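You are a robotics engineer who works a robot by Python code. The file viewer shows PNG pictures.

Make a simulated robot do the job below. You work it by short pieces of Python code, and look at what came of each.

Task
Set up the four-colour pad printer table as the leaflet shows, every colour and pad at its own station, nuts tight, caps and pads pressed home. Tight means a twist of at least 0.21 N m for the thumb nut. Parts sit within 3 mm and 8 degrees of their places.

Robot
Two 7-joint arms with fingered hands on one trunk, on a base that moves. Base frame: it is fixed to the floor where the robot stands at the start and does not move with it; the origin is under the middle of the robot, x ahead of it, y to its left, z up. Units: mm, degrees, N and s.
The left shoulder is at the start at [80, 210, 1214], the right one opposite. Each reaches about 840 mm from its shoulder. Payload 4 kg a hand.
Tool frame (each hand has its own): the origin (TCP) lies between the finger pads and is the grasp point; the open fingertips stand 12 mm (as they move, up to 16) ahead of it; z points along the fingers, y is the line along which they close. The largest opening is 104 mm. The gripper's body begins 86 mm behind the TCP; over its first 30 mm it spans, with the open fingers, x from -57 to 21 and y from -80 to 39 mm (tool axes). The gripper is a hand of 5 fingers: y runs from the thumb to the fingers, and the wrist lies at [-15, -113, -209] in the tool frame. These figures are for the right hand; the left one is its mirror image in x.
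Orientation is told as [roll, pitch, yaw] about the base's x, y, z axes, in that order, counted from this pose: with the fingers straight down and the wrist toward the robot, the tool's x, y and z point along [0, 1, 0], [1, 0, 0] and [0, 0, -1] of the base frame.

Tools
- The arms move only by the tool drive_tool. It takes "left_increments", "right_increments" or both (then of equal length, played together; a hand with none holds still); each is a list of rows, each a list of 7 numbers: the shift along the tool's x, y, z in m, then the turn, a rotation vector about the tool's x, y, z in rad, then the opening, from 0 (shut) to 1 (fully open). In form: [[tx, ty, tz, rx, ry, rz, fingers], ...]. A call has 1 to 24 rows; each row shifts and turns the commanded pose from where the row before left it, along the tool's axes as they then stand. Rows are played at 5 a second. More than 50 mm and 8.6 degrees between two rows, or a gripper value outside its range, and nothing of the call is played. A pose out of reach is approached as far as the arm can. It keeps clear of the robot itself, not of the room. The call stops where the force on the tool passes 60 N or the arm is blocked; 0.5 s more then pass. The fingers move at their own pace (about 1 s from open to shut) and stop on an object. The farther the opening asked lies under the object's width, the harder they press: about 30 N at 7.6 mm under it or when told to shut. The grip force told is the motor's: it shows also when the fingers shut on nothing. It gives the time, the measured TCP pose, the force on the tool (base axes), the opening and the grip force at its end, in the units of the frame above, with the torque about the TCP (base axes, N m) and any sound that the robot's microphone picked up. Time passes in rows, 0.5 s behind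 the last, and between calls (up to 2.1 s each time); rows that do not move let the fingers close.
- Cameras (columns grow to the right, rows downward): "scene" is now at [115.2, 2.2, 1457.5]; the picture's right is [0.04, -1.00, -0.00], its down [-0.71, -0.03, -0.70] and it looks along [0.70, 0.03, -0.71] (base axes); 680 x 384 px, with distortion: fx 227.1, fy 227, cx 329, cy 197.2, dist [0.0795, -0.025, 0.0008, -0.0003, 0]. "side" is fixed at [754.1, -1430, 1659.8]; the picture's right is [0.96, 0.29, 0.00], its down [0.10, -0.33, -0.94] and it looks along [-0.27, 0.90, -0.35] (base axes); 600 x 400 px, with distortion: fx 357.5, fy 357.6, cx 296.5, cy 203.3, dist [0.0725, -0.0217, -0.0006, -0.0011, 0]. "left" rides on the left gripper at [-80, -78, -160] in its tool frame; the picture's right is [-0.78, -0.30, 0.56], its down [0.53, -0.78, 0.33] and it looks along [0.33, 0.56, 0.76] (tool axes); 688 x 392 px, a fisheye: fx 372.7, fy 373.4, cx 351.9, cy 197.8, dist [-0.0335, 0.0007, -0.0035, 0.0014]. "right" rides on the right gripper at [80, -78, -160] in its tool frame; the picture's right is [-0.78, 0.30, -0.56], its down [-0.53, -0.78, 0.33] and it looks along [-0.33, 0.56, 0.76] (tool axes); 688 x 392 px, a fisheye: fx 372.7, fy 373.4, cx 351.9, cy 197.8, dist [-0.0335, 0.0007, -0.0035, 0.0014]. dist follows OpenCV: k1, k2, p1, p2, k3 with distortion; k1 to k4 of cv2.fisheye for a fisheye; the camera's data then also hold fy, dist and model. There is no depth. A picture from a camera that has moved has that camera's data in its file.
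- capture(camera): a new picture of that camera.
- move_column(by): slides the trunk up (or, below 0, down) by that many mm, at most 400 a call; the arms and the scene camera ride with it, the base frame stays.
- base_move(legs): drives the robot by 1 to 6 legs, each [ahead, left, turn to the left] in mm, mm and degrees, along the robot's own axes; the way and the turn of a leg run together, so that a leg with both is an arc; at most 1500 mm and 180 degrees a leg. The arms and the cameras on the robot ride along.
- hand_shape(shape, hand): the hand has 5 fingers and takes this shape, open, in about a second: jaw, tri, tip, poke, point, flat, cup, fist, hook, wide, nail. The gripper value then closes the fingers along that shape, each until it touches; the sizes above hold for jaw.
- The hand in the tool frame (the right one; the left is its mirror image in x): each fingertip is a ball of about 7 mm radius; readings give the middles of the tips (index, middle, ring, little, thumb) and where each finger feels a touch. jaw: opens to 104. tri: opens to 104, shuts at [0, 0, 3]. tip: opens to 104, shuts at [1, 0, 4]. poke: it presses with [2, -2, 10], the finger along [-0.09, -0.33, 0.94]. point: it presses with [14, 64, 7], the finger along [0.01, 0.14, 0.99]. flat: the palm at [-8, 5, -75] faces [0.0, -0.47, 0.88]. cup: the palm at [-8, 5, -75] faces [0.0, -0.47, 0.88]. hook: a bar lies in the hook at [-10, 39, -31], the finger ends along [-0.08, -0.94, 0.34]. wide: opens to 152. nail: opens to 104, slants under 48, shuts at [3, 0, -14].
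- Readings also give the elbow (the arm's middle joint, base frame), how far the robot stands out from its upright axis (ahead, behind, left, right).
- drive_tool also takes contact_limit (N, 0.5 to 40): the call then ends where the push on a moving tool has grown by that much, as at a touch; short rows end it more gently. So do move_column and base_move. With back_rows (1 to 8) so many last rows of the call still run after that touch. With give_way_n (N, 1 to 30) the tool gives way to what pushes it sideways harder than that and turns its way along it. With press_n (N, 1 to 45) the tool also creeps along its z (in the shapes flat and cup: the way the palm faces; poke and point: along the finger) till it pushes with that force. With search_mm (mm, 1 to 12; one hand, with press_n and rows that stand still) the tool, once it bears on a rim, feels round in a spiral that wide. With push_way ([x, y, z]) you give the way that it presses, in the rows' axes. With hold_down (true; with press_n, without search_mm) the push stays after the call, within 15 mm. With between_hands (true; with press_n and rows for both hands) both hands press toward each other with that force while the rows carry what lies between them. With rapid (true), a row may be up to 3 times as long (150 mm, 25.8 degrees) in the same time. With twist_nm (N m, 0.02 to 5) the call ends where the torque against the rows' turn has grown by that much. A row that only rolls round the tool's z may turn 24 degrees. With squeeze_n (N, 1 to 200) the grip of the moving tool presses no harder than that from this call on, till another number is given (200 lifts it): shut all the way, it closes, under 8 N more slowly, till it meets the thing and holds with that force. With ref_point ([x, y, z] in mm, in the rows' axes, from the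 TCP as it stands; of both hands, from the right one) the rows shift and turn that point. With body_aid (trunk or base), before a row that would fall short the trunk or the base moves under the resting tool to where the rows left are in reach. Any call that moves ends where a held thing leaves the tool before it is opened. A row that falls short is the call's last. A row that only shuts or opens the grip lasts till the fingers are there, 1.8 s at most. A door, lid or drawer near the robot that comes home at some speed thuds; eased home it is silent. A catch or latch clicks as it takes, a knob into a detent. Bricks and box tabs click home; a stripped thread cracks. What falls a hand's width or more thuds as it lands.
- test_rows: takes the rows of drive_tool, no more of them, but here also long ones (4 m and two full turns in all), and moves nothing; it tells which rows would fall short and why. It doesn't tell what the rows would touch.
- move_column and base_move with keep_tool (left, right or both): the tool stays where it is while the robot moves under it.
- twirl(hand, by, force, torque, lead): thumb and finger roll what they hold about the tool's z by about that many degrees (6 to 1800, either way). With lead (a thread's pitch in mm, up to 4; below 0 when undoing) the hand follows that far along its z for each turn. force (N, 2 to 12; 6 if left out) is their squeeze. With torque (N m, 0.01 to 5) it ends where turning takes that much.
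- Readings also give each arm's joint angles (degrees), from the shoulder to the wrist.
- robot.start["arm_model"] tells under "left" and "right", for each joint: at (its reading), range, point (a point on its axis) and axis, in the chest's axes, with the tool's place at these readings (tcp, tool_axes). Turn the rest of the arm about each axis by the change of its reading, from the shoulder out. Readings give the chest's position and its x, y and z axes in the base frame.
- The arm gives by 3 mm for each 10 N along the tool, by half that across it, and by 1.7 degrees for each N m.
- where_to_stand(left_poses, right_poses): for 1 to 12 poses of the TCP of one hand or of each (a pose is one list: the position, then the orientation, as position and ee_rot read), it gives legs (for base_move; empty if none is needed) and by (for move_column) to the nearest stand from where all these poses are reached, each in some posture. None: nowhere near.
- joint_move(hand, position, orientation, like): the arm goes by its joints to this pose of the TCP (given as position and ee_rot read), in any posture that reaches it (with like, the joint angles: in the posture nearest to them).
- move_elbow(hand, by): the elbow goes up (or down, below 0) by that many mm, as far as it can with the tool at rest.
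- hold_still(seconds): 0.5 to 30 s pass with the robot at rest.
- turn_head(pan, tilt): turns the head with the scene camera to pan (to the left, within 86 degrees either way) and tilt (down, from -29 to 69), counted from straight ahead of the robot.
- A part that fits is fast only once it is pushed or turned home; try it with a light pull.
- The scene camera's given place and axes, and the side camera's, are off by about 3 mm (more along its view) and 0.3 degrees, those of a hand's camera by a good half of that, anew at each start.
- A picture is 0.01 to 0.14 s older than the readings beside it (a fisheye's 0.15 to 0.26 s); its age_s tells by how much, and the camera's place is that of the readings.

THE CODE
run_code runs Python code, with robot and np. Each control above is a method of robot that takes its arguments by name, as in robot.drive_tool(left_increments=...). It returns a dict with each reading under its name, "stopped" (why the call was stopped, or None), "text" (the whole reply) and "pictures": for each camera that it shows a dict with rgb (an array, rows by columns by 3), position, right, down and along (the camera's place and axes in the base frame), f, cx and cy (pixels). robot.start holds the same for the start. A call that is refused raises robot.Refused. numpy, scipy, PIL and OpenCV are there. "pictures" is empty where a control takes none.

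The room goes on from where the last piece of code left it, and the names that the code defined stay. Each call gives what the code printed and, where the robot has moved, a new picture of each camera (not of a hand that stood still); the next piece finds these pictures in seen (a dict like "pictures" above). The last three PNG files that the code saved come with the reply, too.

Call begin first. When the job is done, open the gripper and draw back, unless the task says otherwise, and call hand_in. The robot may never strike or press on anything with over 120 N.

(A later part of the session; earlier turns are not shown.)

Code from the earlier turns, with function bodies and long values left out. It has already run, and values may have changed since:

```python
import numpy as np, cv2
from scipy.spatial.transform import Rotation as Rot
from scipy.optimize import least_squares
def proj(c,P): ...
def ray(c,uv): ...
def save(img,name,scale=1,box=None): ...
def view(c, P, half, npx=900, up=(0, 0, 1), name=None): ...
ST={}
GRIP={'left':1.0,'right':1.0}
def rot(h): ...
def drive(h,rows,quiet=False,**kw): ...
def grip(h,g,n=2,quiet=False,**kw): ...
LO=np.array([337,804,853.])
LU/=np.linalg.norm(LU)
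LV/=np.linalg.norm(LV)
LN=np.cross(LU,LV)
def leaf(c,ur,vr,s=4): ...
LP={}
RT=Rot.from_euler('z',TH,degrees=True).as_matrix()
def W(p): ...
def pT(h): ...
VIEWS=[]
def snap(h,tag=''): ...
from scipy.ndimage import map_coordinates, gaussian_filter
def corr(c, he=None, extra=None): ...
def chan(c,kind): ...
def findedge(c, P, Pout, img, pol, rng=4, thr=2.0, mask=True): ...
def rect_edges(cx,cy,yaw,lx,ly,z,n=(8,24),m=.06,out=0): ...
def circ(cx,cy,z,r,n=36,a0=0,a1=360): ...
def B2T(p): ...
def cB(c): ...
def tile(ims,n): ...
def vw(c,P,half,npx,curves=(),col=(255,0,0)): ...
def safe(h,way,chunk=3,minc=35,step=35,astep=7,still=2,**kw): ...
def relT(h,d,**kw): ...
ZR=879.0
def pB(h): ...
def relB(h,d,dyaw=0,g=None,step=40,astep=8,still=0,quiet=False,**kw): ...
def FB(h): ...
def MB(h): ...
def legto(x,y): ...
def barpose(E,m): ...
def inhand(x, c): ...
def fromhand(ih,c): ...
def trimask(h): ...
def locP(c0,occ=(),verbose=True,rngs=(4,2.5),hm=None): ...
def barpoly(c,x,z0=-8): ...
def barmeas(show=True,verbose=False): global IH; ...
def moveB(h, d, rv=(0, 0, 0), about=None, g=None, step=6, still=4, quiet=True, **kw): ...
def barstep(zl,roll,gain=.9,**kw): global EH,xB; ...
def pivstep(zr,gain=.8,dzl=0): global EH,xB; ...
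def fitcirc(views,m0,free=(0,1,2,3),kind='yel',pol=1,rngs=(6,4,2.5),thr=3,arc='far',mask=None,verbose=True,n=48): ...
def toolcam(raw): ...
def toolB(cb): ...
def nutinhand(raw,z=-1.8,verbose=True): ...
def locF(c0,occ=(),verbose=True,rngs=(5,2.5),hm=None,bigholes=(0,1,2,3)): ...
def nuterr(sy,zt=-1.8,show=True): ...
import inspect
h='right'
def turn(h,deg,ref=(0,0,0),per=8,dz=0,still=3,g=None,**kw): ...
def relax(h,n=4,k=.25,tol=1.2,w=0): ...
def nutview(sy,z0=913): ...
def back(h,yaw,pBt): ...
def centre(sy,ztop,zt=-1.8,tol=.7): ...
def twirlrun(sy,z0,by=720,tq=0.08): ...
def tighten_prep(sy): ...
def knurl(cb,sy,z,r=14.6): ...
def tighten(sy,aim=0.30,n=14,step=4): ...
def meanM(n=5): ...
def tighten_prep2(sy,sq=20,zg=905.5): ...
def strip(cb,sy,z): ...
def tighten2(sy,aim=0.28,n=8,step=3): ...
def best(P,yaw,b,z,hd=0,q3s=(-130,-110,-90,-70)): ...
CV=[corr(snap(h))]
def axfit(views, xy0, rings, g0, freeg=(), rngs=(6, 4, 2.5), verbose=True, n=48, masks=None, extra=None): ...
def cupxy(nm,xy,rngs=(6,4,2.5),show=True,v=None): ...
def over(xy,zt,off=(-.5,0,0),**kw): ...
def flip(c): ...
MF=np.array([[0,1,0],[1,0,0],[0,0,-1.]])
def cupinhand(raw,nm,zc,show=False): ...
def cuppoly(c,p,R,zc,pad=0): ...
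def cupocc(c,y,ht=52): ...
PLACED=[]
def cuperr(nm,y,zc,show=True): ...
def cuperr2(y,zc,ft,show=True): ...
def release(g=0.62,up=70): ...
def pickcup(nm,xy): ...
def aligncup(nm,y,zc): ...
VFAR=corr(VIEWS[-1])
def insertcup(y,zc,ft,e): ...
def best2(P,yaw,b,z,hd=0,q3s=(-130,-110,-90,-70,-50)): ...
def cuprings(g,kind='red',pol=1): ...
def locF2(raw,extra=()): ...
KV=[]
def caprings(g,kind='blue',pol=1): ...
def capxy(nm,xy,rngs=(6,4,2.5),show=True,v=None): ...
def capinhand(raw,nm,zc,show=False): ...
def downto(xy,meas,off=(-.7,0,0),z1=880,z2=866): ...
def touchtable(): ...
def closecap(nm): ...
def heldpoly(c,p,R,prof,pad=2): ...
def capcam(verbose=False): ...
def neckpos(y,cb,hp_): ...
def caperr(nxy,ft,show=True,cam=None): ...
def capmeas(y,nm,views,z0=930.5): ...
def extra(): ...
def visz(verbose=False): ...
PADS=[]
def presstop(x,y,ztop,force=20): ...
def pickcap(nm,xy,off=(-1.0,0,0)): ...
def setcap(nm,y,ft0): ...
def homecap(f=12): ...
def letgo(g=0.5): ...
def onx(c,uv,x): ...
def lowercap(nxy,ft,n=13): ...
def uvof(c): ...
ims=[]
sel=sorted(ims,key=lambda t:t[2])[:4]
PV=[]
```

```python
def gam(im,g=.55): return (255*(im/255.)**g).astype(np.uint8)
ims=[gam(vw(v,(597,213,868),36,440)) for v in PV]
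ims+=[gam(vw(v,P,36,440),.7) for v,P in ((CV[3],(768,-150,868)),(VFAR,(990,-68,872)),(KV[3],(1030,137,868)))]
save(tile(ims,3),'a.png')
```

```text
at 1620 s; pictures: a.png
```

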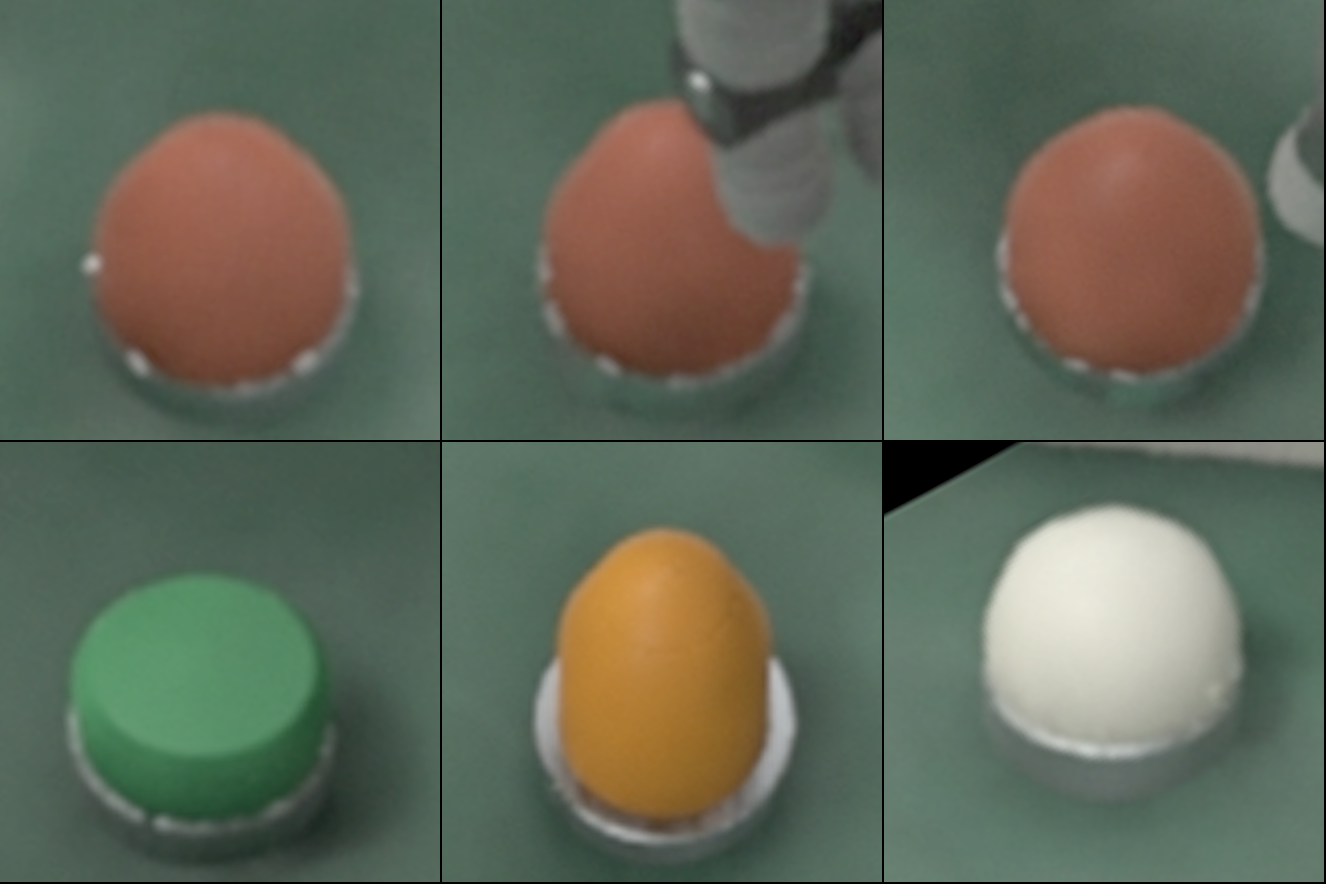

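```python
KP={'red':('red',1),'grn':('green',1),'org':('yel',1),'wht':('lum',1)}
def padrings(g,kind='red',pol=1):
    z0,hb,rs,hc=g
    return [(z0+hb,rs,kind,pol,'near',2),(z0+hc,rs,kind,pol,'side2',2)]
_src=inspect.getsource(axfit).replace("elif arc=='side':","elif arc=='side2': ok&=(cs>-.25)&(cs<.2)\n                elif arc=='side':")
exec(_src)
gR,XY=axfit([PV[0],PV[2]],(597,213),lambda g:padrings(g,'red',1),(850,10,20,16),freeg=(2,),rngs=(8,5,3),n=72)
gG,XG=axfit([CV[0],CV[3]],(769,-150),lambda g:padrings(g,'green',1),(850,10,20,16),freeg=(2,),rngs=(8,5,3),n=72)
gO,XO=axfit([VFAR],(990,-68),lambda g:padrings(g,'yel',1),(850,10,16,20),freeg=(2,),rngs=(8,5,3),n=72)
mo=fitcirc([VFAR],(*XO[0],860,21.5),free=(0,1,3),kind='lum',pol=1,arc='all',rngs=(3,2),thr=8)
gW,XW=axfit([KV[3]],(1030,137),lambda g:padrings(g,'lum',1),(850,10,20,16),freeg=(2,),rngs=(8,5,3),n=72)
def padcurves(xy,g): return [circ(*xy,g[0]+g[1],g[2]),circ(*xy,g[0],21.7)]
ims=[gam(vw(v,(*xy,868),36,440,padcurves(xy,g),(0,255,255)),.7) for v,xy,g in ((PV[0],XY[0],gR),(PV[2],XY[1],gR),(CV[0],XG[0],gG),(CV[3],XG[1],gG),(VFAR,XO[0],gO),(KV[3],XW[0],gW))]
save(tile(ims,3),'a.png')
```

```text
g [850.  10.  21.  16.] xy [[596.9, 207.6], [597.9, 207.5]] n [26, 10, 24, 8] med 0.17
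g [850.   10.   20.8  16. ] xy [[762.9, -150.6], [762.5, -150.2]] n [21, 10, 26, 8] med 0.1
g [850.   10.   17.2  20. ] xy [[986.0, -71.3]] n [25, 10] med 0.19
[986.17 -71.46 860.    21.95] n 33 med 0.24
g [850.   10.   21.4  16. ] xy [[1037.5, 136.7]] n [27, 11] med 0.15
at 1620 s; pictures: a.png
```

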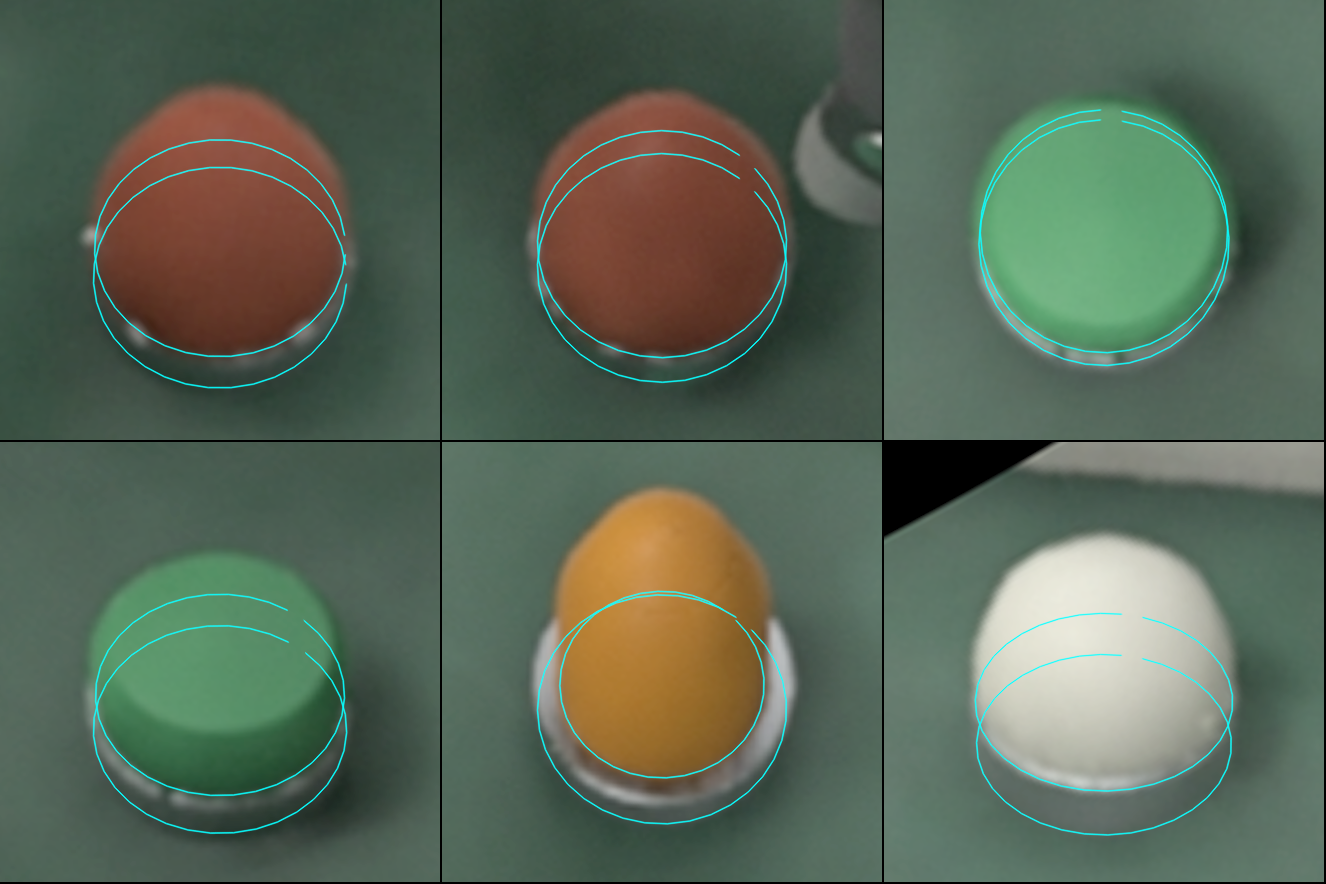

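```python
GP={'red':(850,10,21,16),'grn':(850,10,20.9,16),'org':(850,10,17.1,20),'wht':(850,10,21,16)}
def prings(nm,g):
    R=padrings(g,*KP[nm])
    if nm=='wht': R[0]=(R[0][0],21.9)+R[0][2:]
    return R
def padxy(nm,xy,rngs=(6,4,2.5),show=True,v=None):
    v=v or corr(snap(h)); g,XY=axfit([v],xy,lambda g:prings(nm,g),GP[nm],rngs=rngs,n=72); xy=XY[0]
    if show: save(gam(vw(v,(*xy,868),48,600,padcurves(xy,g),(0,255,255)),.75),'a.png')
    return xy
def padinhand(raw,nm,zc,show=False,x0=(0,-1)):
    c=flip(toolcam(raw)); g=np.array(GP[nm],float); g[0]=-zc
    _,A=axfit([c],x0,lambda g:prings(nm,g)[:1],g,masks=[lambda uv:uv[:,1]<296],verbose=False,n=120,rngs=(5,3,2.5))
    if show: save(gam(vw(c,(0,0,0),42,600,padcurves(A[0],g),(0,255,255)),.75),'b.png')
    print('pad in hand',A[0]); return A[0]
def pickpad(nm,xy,zg=867.5,zs=(905,885),off=(-.7,0,0)):
    for z in zs:
        over(xy,z,off,step=8,contact_limit=3,quiet=True); assert not ST['stopped']
        x2=padxy(nm,xy); assert np.abs(x2-xy).max()<5; xy=x2
    over(xy,zg,off,step=6,contact_limit=3,quiet=True); assert not ST['stopped']
    for i in range(3):
        xy=padxy(nm,xy); d=np.r_[xy,zg]-(pT(h)+RT.T@rot(h)@np.array(off)); print('off',d); assert np.abs(d).max()<6
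        if np.abs(d).max()<1.6 or i==2: break
        relT(h,d*.7,still=4,quiet=True)
    zc=pT(h)[2]-850
    a0=padinhand(VIEWS[-1],nm,zc,x0=(MF@rot(h).T@W(np.r_[xy,0]-pT(h)))[:2])
    grip(h,GRIP[h]-.1,n=2,quiet=True,squeeze_n=10); grip(h,0.0,n=7); zc=(zc+pT(h)[2]-850)/2
    a1=padinhand(snap(h),nm,zc)
    relT(h,(0,0,16),step=4,still=4)
    a2=padinhand(snap(h),nm,zc,True); print('zc',zc)
    return zc,a2
xy=np.array([597.6,207.5]); over(xy,930,(-.7,0,0),quiet=True); xy=padxy('red',xy)
zc,ft=pickpad('red',xy)
```

```text
g [850.  10.  21.  16.] xy [[596.4, 207.5]] n [25, 10] med 0.26
g [850.  10.  21.  16.] xy [[596.2, 207.3]] n [25, 7] med 0.13
g [850.  10.  21.  16.] xy [[596.7, 208.3]] n [25, 5] med 0.17
g [850.  10.  21.  16.] xy [[596.8, 207.7]] n [21, 5] med 0.18
off [ 1.55 -0.53  1.19]
pad in hand [-3.56  5.31]
right T [594.6 208.1 866.7] rpy [-0.5, -0.1] 90.0 F [-0.5 -0.5  1.3] M [-0.04 -0.   -0.02] w 33.9 g 6.7 q [ -6  24 -42  54  52 -52 -66] elb [ 385. -102. 1146.] {'easel': 70, 'at': 35, 'table': 68, 'wall': 453} | None
   > right_mean force: [-0.29, -0.15, 0.6]
   > right_touch: [[6.2, 17.3, 5.3], [-7.4, 18.0, 5.5], -, -, [0.7, -25.0, 5.3]]
pad in hand [-1.66 -3.05]
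right T [592.8 208.6 882.9] rpy [-0.3, -0.1] 90.0 F [-0.3 -0.  -1.1] M [ 0.03  0.02 -0.02] w 32.8 g 9.8 q [ -5  24 -42  58  50 -55 -64] elb [ 383. -106. 1144.] {'easel': 70, 'at': 35, 'table': 83, 'wall': 456} | None
   > right_mean force: [0.15, 0.06, -0.84]
   > right_touch: [[7.6, 17.3, 5.2], [-7.5, 18.1, 5.2], -, -, [-0.1, -24.4, 3.9]]
pad in hand [-2.91 -2.58]
zc 16.5
at 1632 s; pictures: scene, right, side, a.png, b.png
```

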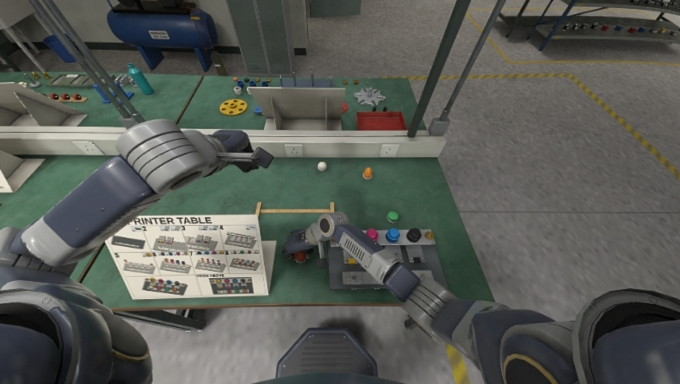

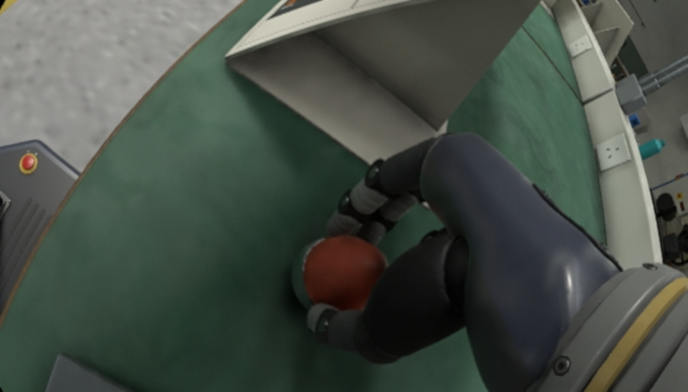

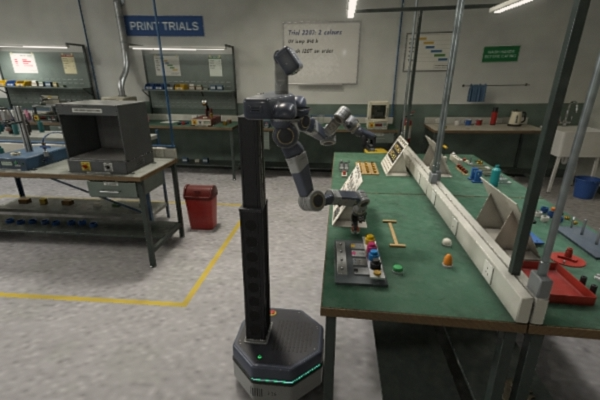

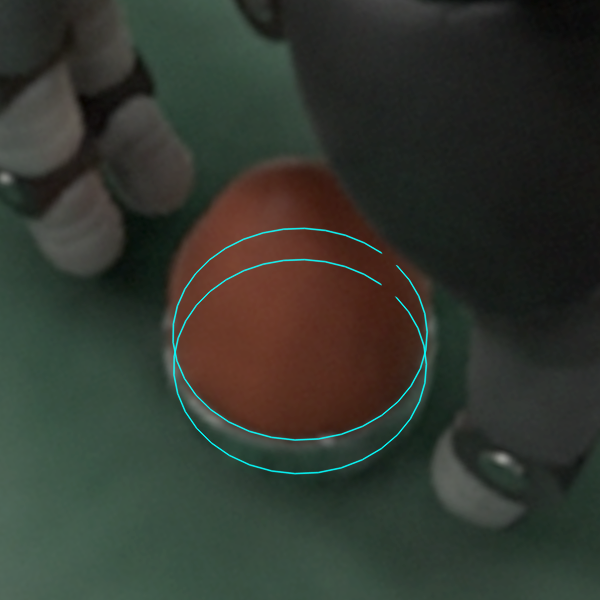

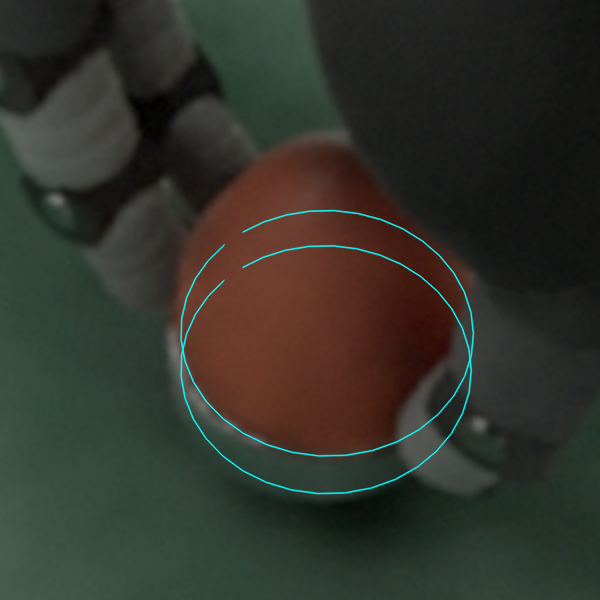

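```python
def outline(c,P,kind,pol,half=40,npx=480):
    # subpixel colour outline round P, in a rectified view
    vc=view(c,P,half,npx); f=gaussian_filter(chan(vc,kind)*pol,1.5)
    inside=np.median(f[npx//2-20:npx//2+20,npx//2-40:npx//2]); out=np.median(np.r_[f[-30:,:60].ravel(),f[npx//2:,:25].ravel()])
    return vc,f,inside,out
def silpts(c,prof,pose,n=90):
    # silhouette points of a convex body of revolution; pose=(x,y,z0,tx,ty)
    zz=np.linspace(prof[0][0],prof[-1][0],24); rr=np.interp(zz,*np.array(prof).T)
    P=np.vstack([circ(0,0,z-13,r,n,0,360) for z,r in zip(zz,rr)]); R=Rot.from_rotvec(np.radians([-pose[4],pose[3],0])).as_matrix()
    return P@R.T+[pose[0],pose[1],pose[2]+13]
def silfit(views,poses,prof,kind,pol,freep,freer=(),masks=None,rngs=(5,3,2.5),thr=2,prior=None):
    poses=np.array(poses,float); prof=np.array(prof,float); freep=list(freep); freer=list(freer); p0=poses.copy()
    for rng in rngs:
        O=[]
        for i,c in enumerate(views):
            P=silpts(c,prof,poses[i]); uv=proj(c,P); idx=cv2.convexHull(uv.astype(np.float32),returnPoints=False).ravel()
            Hh=uv[idx]; L=np.r_[0,np.cumsum(np.linalg.norm(np.diff(np.vstack([Hh,Hh[:1]]),axis=0),axis=1))]
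            t=np.linspace(0,L[-1],110,endpoint=False); k=np.searchsorted(L,t,side='right')-1; a=((t-L[k])/(L[k+1]-L[k]))[:,None]
            i0,i1=idx[k],idx[(k+1)%len(idx)]; E=P[i0]*(1-a)+P[i1]*a; Eo=E+(E-P.mean(0))*.05
            mk=masks[i] if masks is not None else trimask('right')
            u,nn,ok=findedge(c,E,Eo,chan(c,kind),pol,rng,thr,mk); O.append((i0,i1,a,u,nn,ok))
        def res(v):
            pr=prof.copy(); pr[freer,1]=v[:len(freer)]; ps=poses.copy(); ps[:,freep]=v[len(freer):].reshape(len(views),-1); out=[]
            for c,p,(i0,i1,a,u,nn,ok) in zip(views,ps,O):
                P=silpts(c,pr,p); out.append(((proj(c,P[i0]*(1-a)+P[i1]*a)-u)*nn).sum(1)[ok])
            if prior is not None: out.append(((ps-p0)*prior).ravel())
            out.append(.05*(pr[freer,1]-prof[freer,1]))
            return np.concatenate(out)
        S=least_squares(res,np.r_[prof[freer,1],poses[:,freep].ravel()],loss='soft_l1',f_scale=.4)
        prof[freer,1]=S.x[:len(freer)]; poses[:,freep]=S.x[len(freer):].reshape(len(views),-1)
    print('sil',np.round(poses,1).tolist(),'n',[int(o[5].sum()) for o in O],'med',round(np.median(np.abs(S.fun)),2))
    return poses,prof
def sildraw(c,prof,pose,half=42,npx=480):
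    vc=view(c,(pose[0],pose[1],pose[2]+18),half,npx); uv=proj(vc,silpts(c,prof,pose)); Hh=cv2.convexHull(uv.astype(np.float32))
    im=np.ascontiguousarray(gam(vc['rgb'],.75)); cv2.polylines(im,[np.round(Hh*16).astype(np.int32)],True,(0,255,255),1,cv2.LINE_AA,4); return im
pre=[v for v in VIEWS if v.get('hand')=='right'][-6:-2]
vs=[PV[0],PV[1],PV[2],corr(pre[0])]
prof0=[(10,21),(19,21),(25,19),(31,15),(37,10.5),(42,6),(45,2)]
ps,PR=silfit(vs,[(597,207.5,850,0,0)]*4,prof0,'red',1,(0,1),(1,2,3,4,5,6),rngs=(6,4,3,2.5)); print(PR.tolist())
save(tile([sildraw(c,PR,p) for c,p in zip(vs,ps)],2),'a.png')
```

```text
sil [[596.9, 207.6, 850.0, 0.0, 0.0], [596.5, 208.4, 850.0, 0.0, 0.0], [597.9, 207.6, 850.0, 0.0, 0.0], [596.4, 207.4, 850.0, 0.0, 0.0]] n [54, 45, 46, 50] med 0.17
[[10.0, 21.0], [19.0, 20.63438618108024], [25.0, 19.46802826619797], [31.0, 3.6625342326010673], [37.0, 15.978455198721374], [42.0, -20.09031242518111], [45.0, 2.0]]
at 1632 s; pictures: a.png
```

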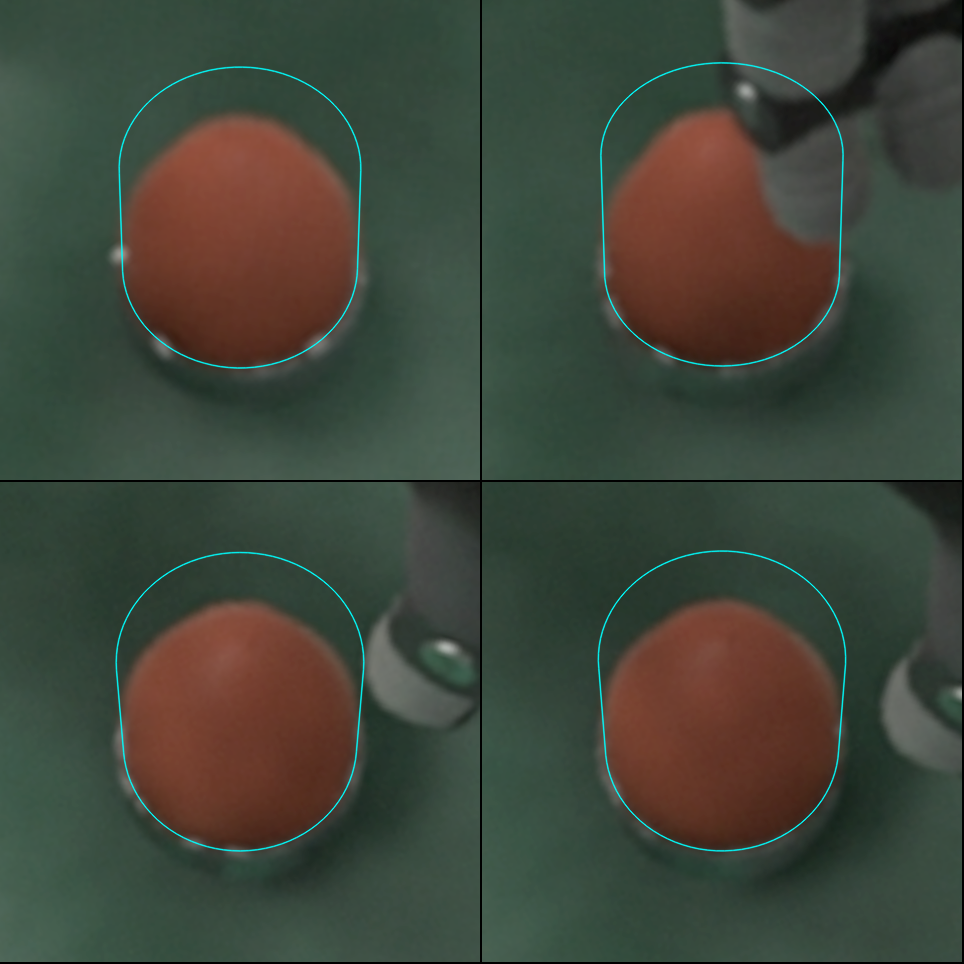

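```python
_s=inspect.getsource(silfit).replace("out.append(.05*(","out.append(.6*("); exec(_s)
vs=[PV[0],PV[2],corr(pre[0]),corr(pre[1])]
prof0=[(10,21),(19,20.8),(25,19),(31,15),(37,10.5),(41,6.5),(43.5,2)]
ps,PR=silfit(vs,[(597,207.5,850,0,0)]*4,prof0,'red',1,(0,1),(1,2,3,4,5,6),rngs=(6,4,3,2.5),masks=[False]*4); print(np.round(PR,1).tolist())
THUMB=np.array([(700,150),(470,225),(420,238),(392,258),(372,285),(362,305),(335,300),(318,298),(303,308),(303,340),(380,380),(700,392)],np.float32)
def nothumb(uv): return np.array([cv2.pointPolygonTest(THUMB,(float(u),float(v)),True)<-2 for u,v in uv])
raw=snap(h); ct=flip(toolcam(raw))
pi,_=silfit([ct],[(-2,-1.7,-zc,0,0)],PR,'red',1,(0,1,3,4),masks=[nothumb],prior=np.array([0,0,0,.15,.15]))
save(tile([sildraw(c,PR,p) for c,p in zip(vs[:3],ps[:3])]+[sildraw(ct,PR,pi[0])],2),'a.png')
```

```text
sil [[596.9, 207.7, 850.0, 0.0, 0.0], [597.9, 207.7, 850.0, 0.0, 0.0], [596.4, 207.5, 850.0, 0.0, 0.0], [596.2, 207.4, 850.0, 0.0, 0.0]] n [110, 110, 110, 110] med 0.22
[[10.0, 21.0], [19.0, 20.7], [25.0, 19.1], [31.0, 16.2], [37.0, 10.5], [41.0, 6.5], [43.5, 2.0]]
sil [[-2.2, -2.5, -16.5, -5.0, -1.1]] n [58] med 0.24
at 1632 s; pictures: a.png
```

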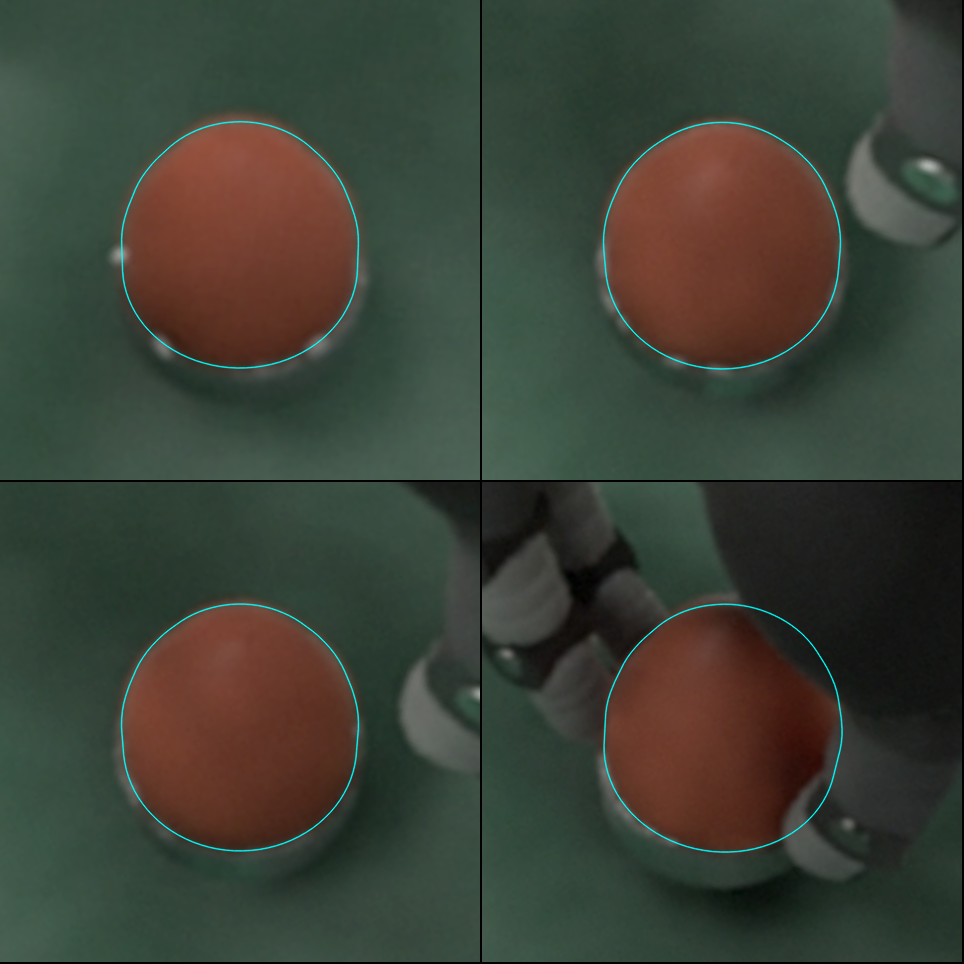

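```python
safe(h,[((594,205,960),90),((600,100,985),90)])
legto(130,110)
def padocc(c,y):
    P=np.vstack([circ(-74,y,z,r) for z,r in((879,23),(905,22),(945 if y==-114 else 925,8))]); return cv2.convexHull(proj(c,P).astype(np.float32))
def padcam(zc,verbose=False,top=45):
    raw=snap(h); c0=cB(corr(raw)); p,R=toolB(c0)
    hp_=heldpoly(c0,p,R,((-zc,24),(-zc+25,23),(-zc+top,9)))
    cb=locF(raw,occ=[cupocc(c0,yy,58) for yy in PLACED]+[padocc(c0,yy) for yy in PADS]+[hp_],verbose=verbose,bigholes=()); return raw,cb,hp_
safe(h,[(B2T((-74,38,985)),90),(B2T((-74,38,958)),90)],still=5)
raw,cb,hp_=padcam(zc,True)
save(tile([vw(cb,(-74,y,885),18,420,[circ(-74,y,890,4.5),circ(-74,y,879,4.5)],(0,255,255)) for y in (114,38,-38)],3),'a.png')
```

```text
min easel 73 | right T [603.9  95.9 984.4] rpy [0.2, -0.2] 90.0 F [ 0.1 -0.3 -1. ] M [ 0.02 -0.02  0.  ] w 32.9 g 10.3 q [ 17  18 -39  84  46 -83 -68] elb [ 345. -137. 1135.] {'easel': 182, 'at': 35, 'table': 184, 'wall': 473} | None
   > right_mean force: [0.17, -0.3, -0.61]
   > right_touch: [[5.7, 16.8, 5.6], [-7.2, 17.5, 5.2], -, -, [0.1, -23.2, 4.2]]
[119.43 107.19   0.1 ] None
min easel 275 | right T [525.7 -52.3 954.3] rpy [0.2, -0.2] 90.1 F [-0.5  0.3 -0.7] M [0.   0.01 0.01] w 34.0 g 10.3 q [ 36  13 -31  82  44 -96 -93] elb [ 242. -138. 1127.] {'easel': 332, 'at': 35, 'table': 154, 'wall': 537} | None
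   > right_mean force: [0.04, 0.14, -0.73]
   > right_touch: [[6.2, 15.7, 5.2], [-6.9, 17.7, 5.0], -, -, [-0.6, -22.9, 4.2]]
locF [-0.17  0.07 -1.26  0.01  0.02 -0.14] [(3, 7), (4, 40), (5, 10), (7, 9), (19, 4)] med 0.08
at 1639 s; pictures: scene, right, left, side, a.png
```

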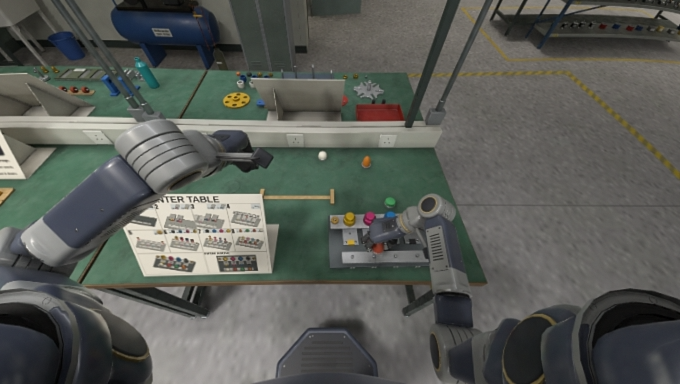

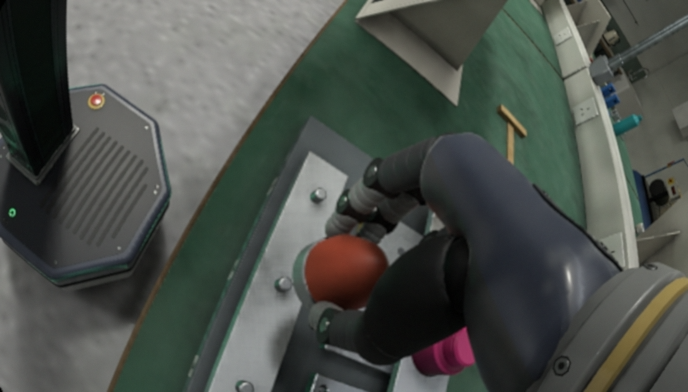

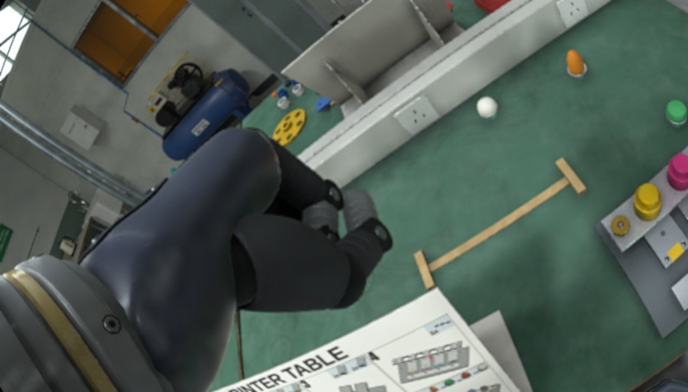

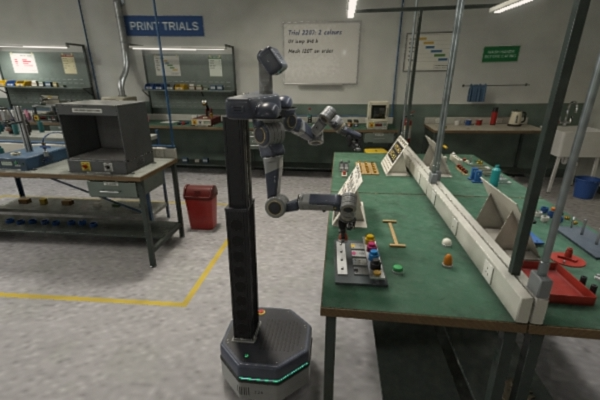

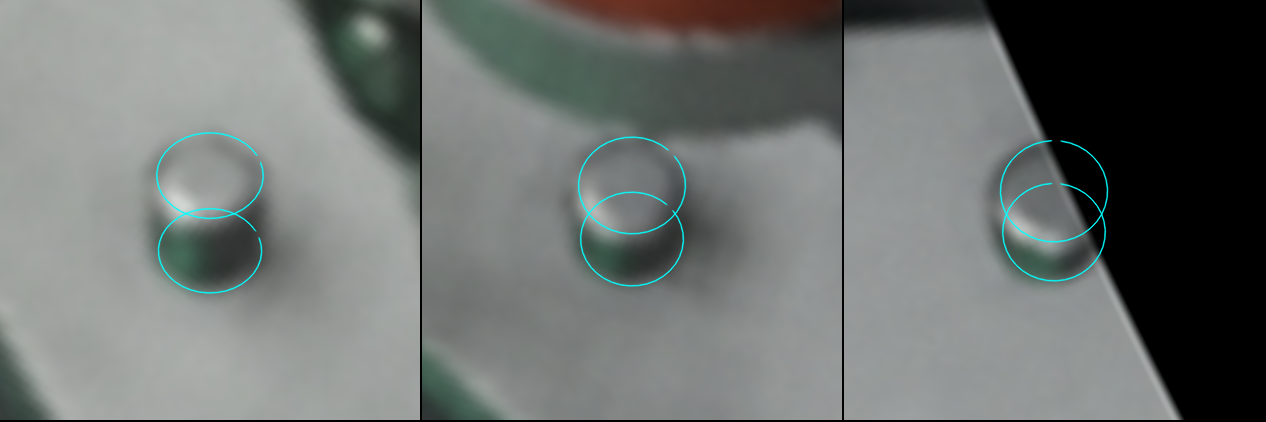

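```python
ZP=889.0
def paderr(y,zc,ft,show=True,cam=None,top=45):
    raw,cb,hp_=cam or padcam(zc,top=top); p,R=toolB(cb); f=p+R@MF@np.r_[ft,-zc]; e=f-[-74,y,ZP]
    print('pad err',np.round(e,1),'F',np.round(FB(h),1),'M',np.round(MB(h),2),'w',ST['right_width'],'z',pB(h)[2],extra() or '')
    if show: save(vw(cb,(-74,y,900),45,680,[circ(-74,y,ZP,5),circ(*f,22)]+rect_edges(-74.06,0.1,0,39.75,299.6,ZR,n=(10,60),m=0),(0,255,255)),'a.png')
    return e
ft=np.array([-1.6,-2.0])
e=paderr(38,zc,ft,cam=(raw,cb,hp_))
relB(h,np.array([0,0,15])-e,step=10,still=5,quiet=True); e=paderr(38,zc,ft)
relB(h,np.array([0,0,4])-e,step=4,still=5,quiet=True,contact_limit=3); e=paderr(38,zc,ft)
ct=flip(toolcam(VIEWS[-1]))
pi,_=silfit([ct],[(-2,-2,-zc,0,0)],PR,'red',1,(0,1,3,4),masks=[nothumb],prior=np.array([0,0,0,.3,.3]))
mf=fitcirc([ct],(*ft,-zc,22),free=(0,1),kind='lum',pol=-1,arc='near',rngs=(4,2.5),mask=nothumb,n=96)
```

```text
pad err [ 5.7 -0.5 48.2] F [ 0.1  0.1 -0.7] M [0.   0.01 0.01] w 34.0 z 954.3 
pad err [-0.6 -1.3 16. ] F [ 0.1 -0.  -0.6] M [-0.03  0.02 -0.02] w 34.2 z 923.0 
pad err [ 0.5 -1.3  5.2] F [ 0.1  0.1 -0.8] M [ 0.04 -0.03  0.01] w 34.2 z 911.3 
sil [[-1.9, -2.7, -16.5, -0.3, -2.5]] n [63] med 0.29
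[ -4.01  -0.71 -16.5   22.  ] n 23 med 0.41
at 1643 s; pictures: scene, right, side, a.png
```

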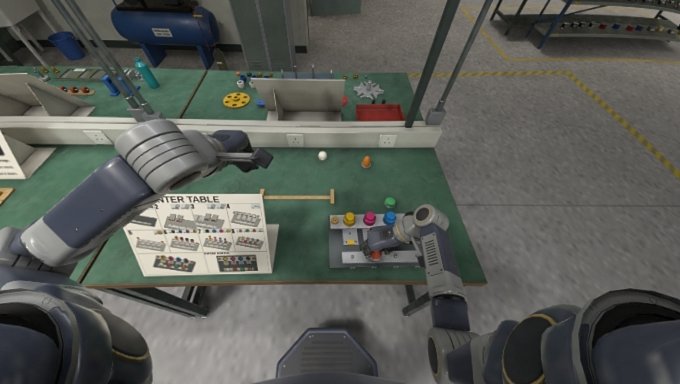

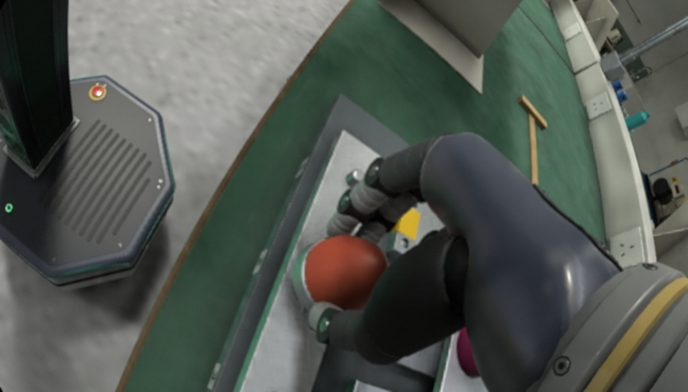

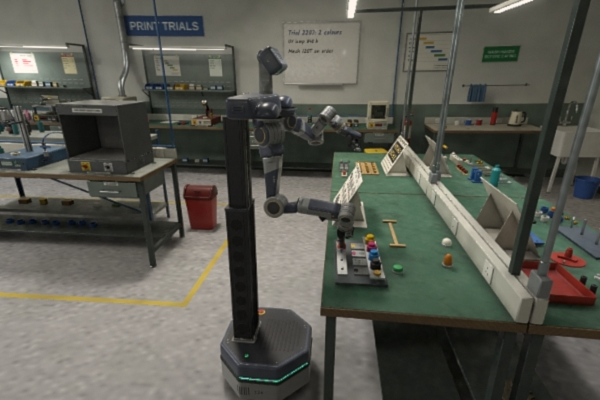

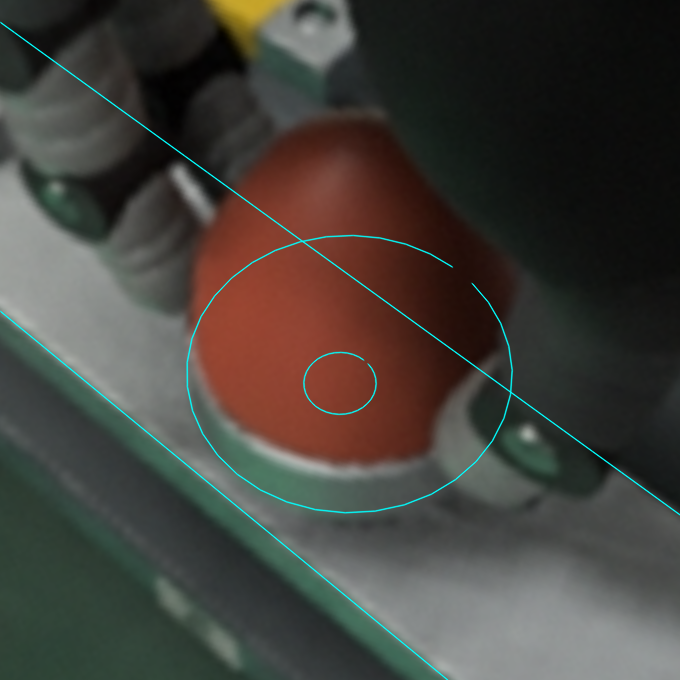

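```python
ft=np.array([-2.7,-0.8])
def lowerpad(y,zc,ft,w=.8,n=18,top=45):
    e=paderr(y,zc,ft,top=top)
    for i in range(3):
        if np.abs(e[:2]).max()<.9 and e[2]<4: break
        relB(h,np.array([0,0,2.5])-e,step=4,still=4,quiet=True,contact_limit=3); e=paderr(y,zc,ft,top=top)
    for i in range(n):
        F=FB(h)
        if F[2]+w>2.2 or any('snap' in l or 'click' in l for l in extra()): break
        d=np.clip(.25*F[:2]*(np.abs(F[:2])>.4),-.8,.8)
        if e[2]>-1.5: d=d-np.clip(e[:2]*.6,-.7,.7)
        relB(h,(d[0],d[1],-1.0),still=4,quiet=True); e=paderr(y,zc,ft,top=top)
    return e
e=lowerpad(38,zc,ft)
```

```text
pad err [-0.8 -2.4  5.2] F [ 0.1  0.1 -0.8] M [ 0.04 -0.03  0.01] w 34.2 z 911.3 
pad err [-0.6  0.4  1.9] F [-0.1  0.3 -1. ] M [-0.   -0.02  0.  ] w 34.0 z 908.5 
pad err [0.3 0.5 1.9] F [-0.3 -0.3 -0.2] M [-0.01 -0.02  0.01] w 33.3 z 909.2 
pad err [0.  0.6 2. ] F [-0.8 -1.1  1. ] M [-0.03  0.02  0.  ] w 33.3 z 909.0 
pad err [-0.1  0.2  0.9] F [-0.5 -0.1  3. ] M [-0.04 -0.    0.  ] w 33.3 z 906.5
at 1648 s; pictures: scene, right, side, a.png
```

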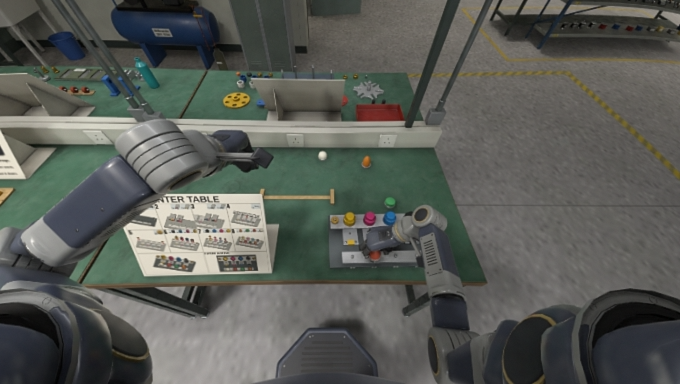

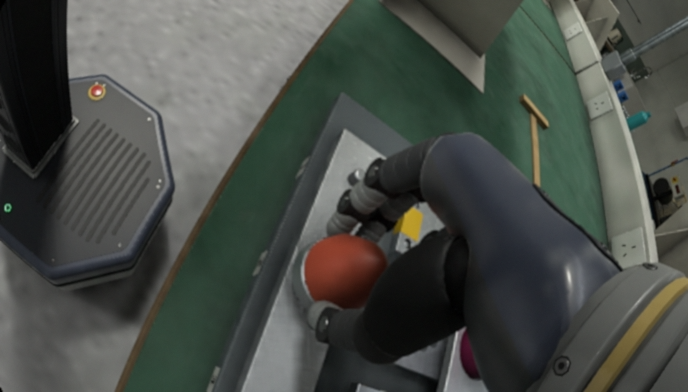

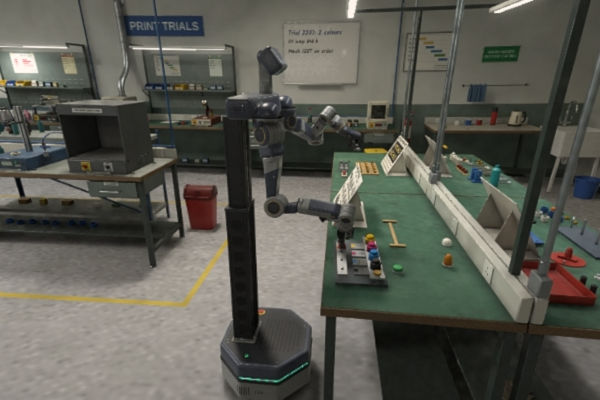

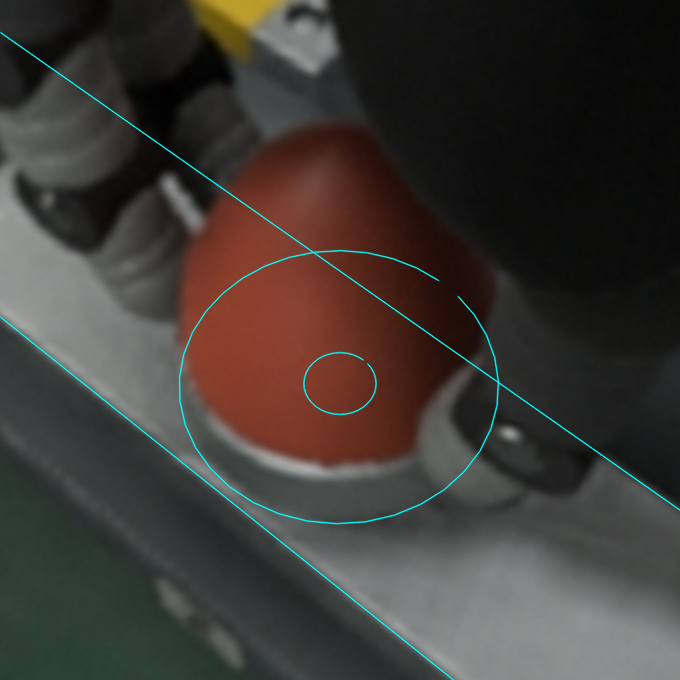

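```python
relB(h,(0,0,.6),still=2,quiet=True)
grip(h,0,n=5,squeeze_n=17,quiet=True)
r=drive(h,[[0,0,0,0,0,0,0.]]*6,press_n=12,search_mm=3)
e=paderr(38,zc,ft)
```

```text
right T [520.3 -50.4 900.4] rpy [-1.2, -2.7] 90.3 F [-3.2 -0.3  3.3] M [-0.06 -0.03  0.05] w 29.8 g 16.9 q [  37   11  -29   72   45  -88 -103] elb [ 231. -133. 1128.] {'easel': 334, 'at': 35, 'table': 95, 'wall': 532} | stopped in row 6 (right hand): it sank and bears again, or is held from two sides; the commanded pose is now the measured one
   > right_mean force: [-1.34, -1.0, 4.77]
   > right_touch: [[7.7, 15.8, 4.8], [-6.3, 17.3, 7.2], -, -, [1.0, -22.8, 3.8]]
   > the right tool went since the first touch: [-0.1, -1.0, -7.1]
   > heard: snap
   > stopped in row 6 (right hand): it sank and bears again, or is held from two sides; the commanded pose is now the measured one
pad err [-0.5 -0.2 -6.4] F [-1.5 -0.7  4.8] M [-0.06 -0.03  0.05] w 29.8 z 900.4 ['the right tool went since the first touch: [-0.1, -1.0, -7.1]', 'heard: snap', 'stopped in row 6 (right hand): it sank and bears again, or is held from two sides; the commanded pose is now the measured one']
at 1652 s; pictures: scene, right, side, a.png
```

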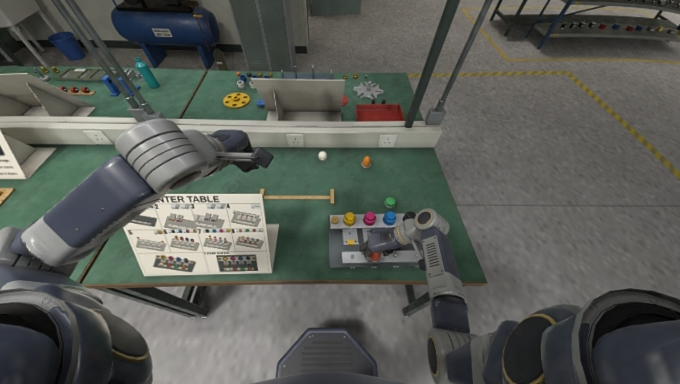

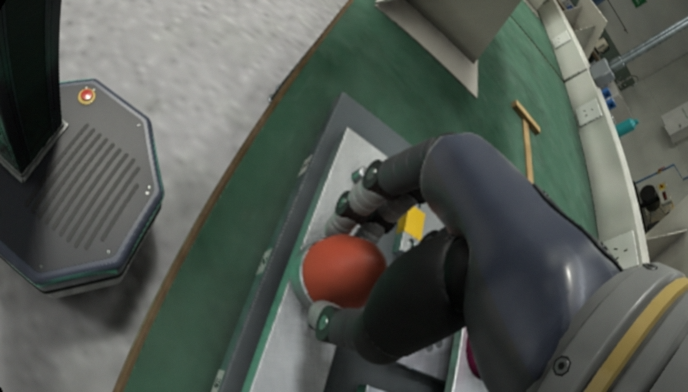

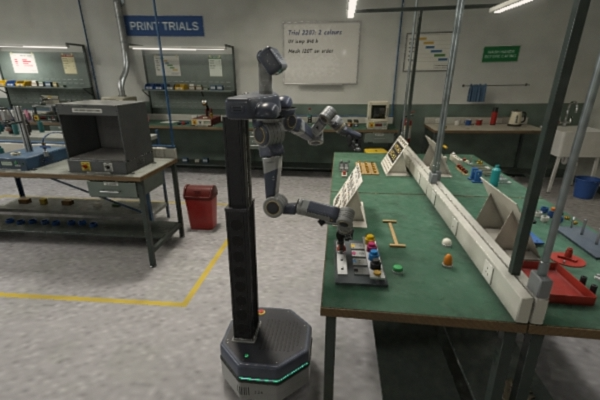

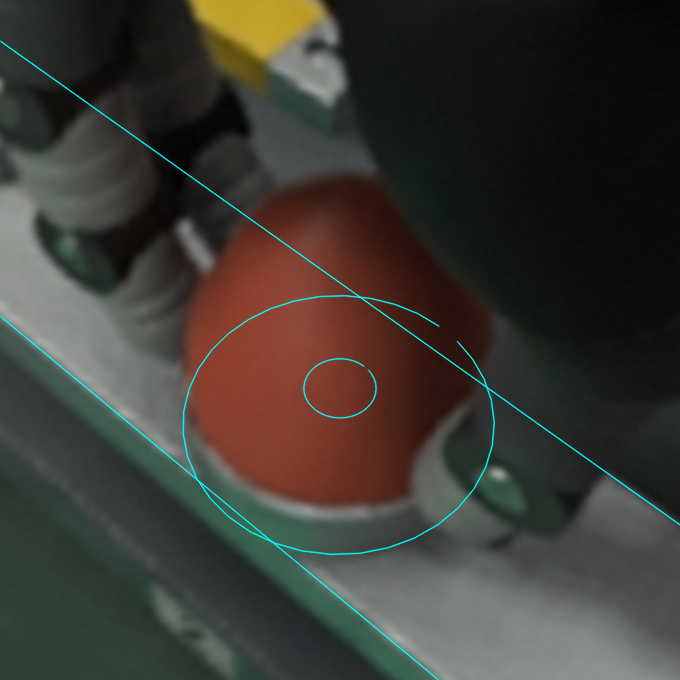

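```python
drive(h,[[0,0,0,0,0,0,0.]]*5,press_n=3,quiet=True); grip(h,0.6,n=4,quiet=True,squeeze_n=10); print(FB(h))
relB(h,(0,0,50),step=8,quiet=True); PADS.append(38)
def camF():
    raw=snap(h); c0=cB(corr(raw)); return locF(raw,occ=[cupocc(c0,yy,58) for yy in PLACED]+[padocc(c0,yy) for yy in PADS],verbose=True,bigholes=())
RV=[]
for P,yw in (((-60,20,965),90),((-30,70,1000),90),((-85,-45,935),80)):
    safe(h,[(B2T(P),yw)],still=5); RV.append(camF())
for c in RV: silfit([c],[(-74,38,879,0,0)],PR,'red',1,(0,1),masks=[nothumb])
save(tile([gam(vw(c,(-74,38,892),40,480,[circ(-74,38,879,22),circ(-74,38,889,21),circ(-74,38,879+43,2)],(0,255,255)),.8) for c in RV],3),'a.png')
```

```text
[-0.41 -0.34 -0.19]
min easel 349 | right T [539.5 -68.9 965.8] rpy [0.2, 0.0] 90.1 F [0.2 0.8 0.2] M [-0.03 -0.    0.02] w 62.8 g 0.0 q [ 36  17 -29  80  45 -98 -93] elb [ 259. -148. 1133.] {'easel': 349, 'at': 35, 'table': 166, 'wall': 528} | None
   > right_mean force: [0.02, 0.14, 0.22]
locF [-0.45  1.36 -0.98  0.05  0.07 -0.12] [(3, 10), (4, 36), (5, 30), (7, 10), (10, 7), (12, 9), (15, 6), (25, 5)] med 0.16
min easel 301 | right T [565.5 -21.6 999. ] rpy [-0.1, -0.1] 89.8 F [ 0.3  0.  -0.4] M [-0.02 -0.01 -0.08] w 62.8 g 0.2 q [ 28  21 -30  81  48 -96 -82] elb [ 286. -153. 1140.] {'easel': 301, 'at': 35, 'table': 200, 'wall': 516} | None
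   > right_mean force: [0.45, -0.13, 0.13]
locF [ 0.32  0.25 -1.18  0.11  0.05 -0.  ] [(3, 15), (4, 31), (5, 25), (7, 10), (8, 10), (10, 9), (11, 9), (12, 10), (14, 9), (15, 6), (24, 12)] med 0.13
min easel 370 | right T [ 513.1 -134.7  934. ] rpy [-0.2, 0.2] 80.2 F [ 0.1 -1.5 -0.1] M [-0.01  0.02  0.  ] w 62.8 g 0.0 q [  45   11  -22   80   40  -97 -101] elb [ 230. -131. 1128.] {'easel': 414, 'at': 35, 'table': 135, 'wall': 557} | None
   > right_mean force: [0.17, -0.18, -0.34]
locF [-0.58 -0.32  0.02  0.08 -0.08  0.01] [(3, 23), (4, 46), (5, 23), (7, 10), (8, 5), (11, 5), (24, 10), (27, 6)] med 0.13
sil [[-73.2, 39.2, 879.0, 0.0, 0.0]] n [110] med 0.25
sil [[-73.3, 38.9, 879.0, 0.0, 0.0]] n [110] med 0.25
sil [[-72.3, 40.0, 879.0, 0.0, 0.0]] n [63] med 0.32
at 1663 s; pictures: scene, right, side, a.png
```

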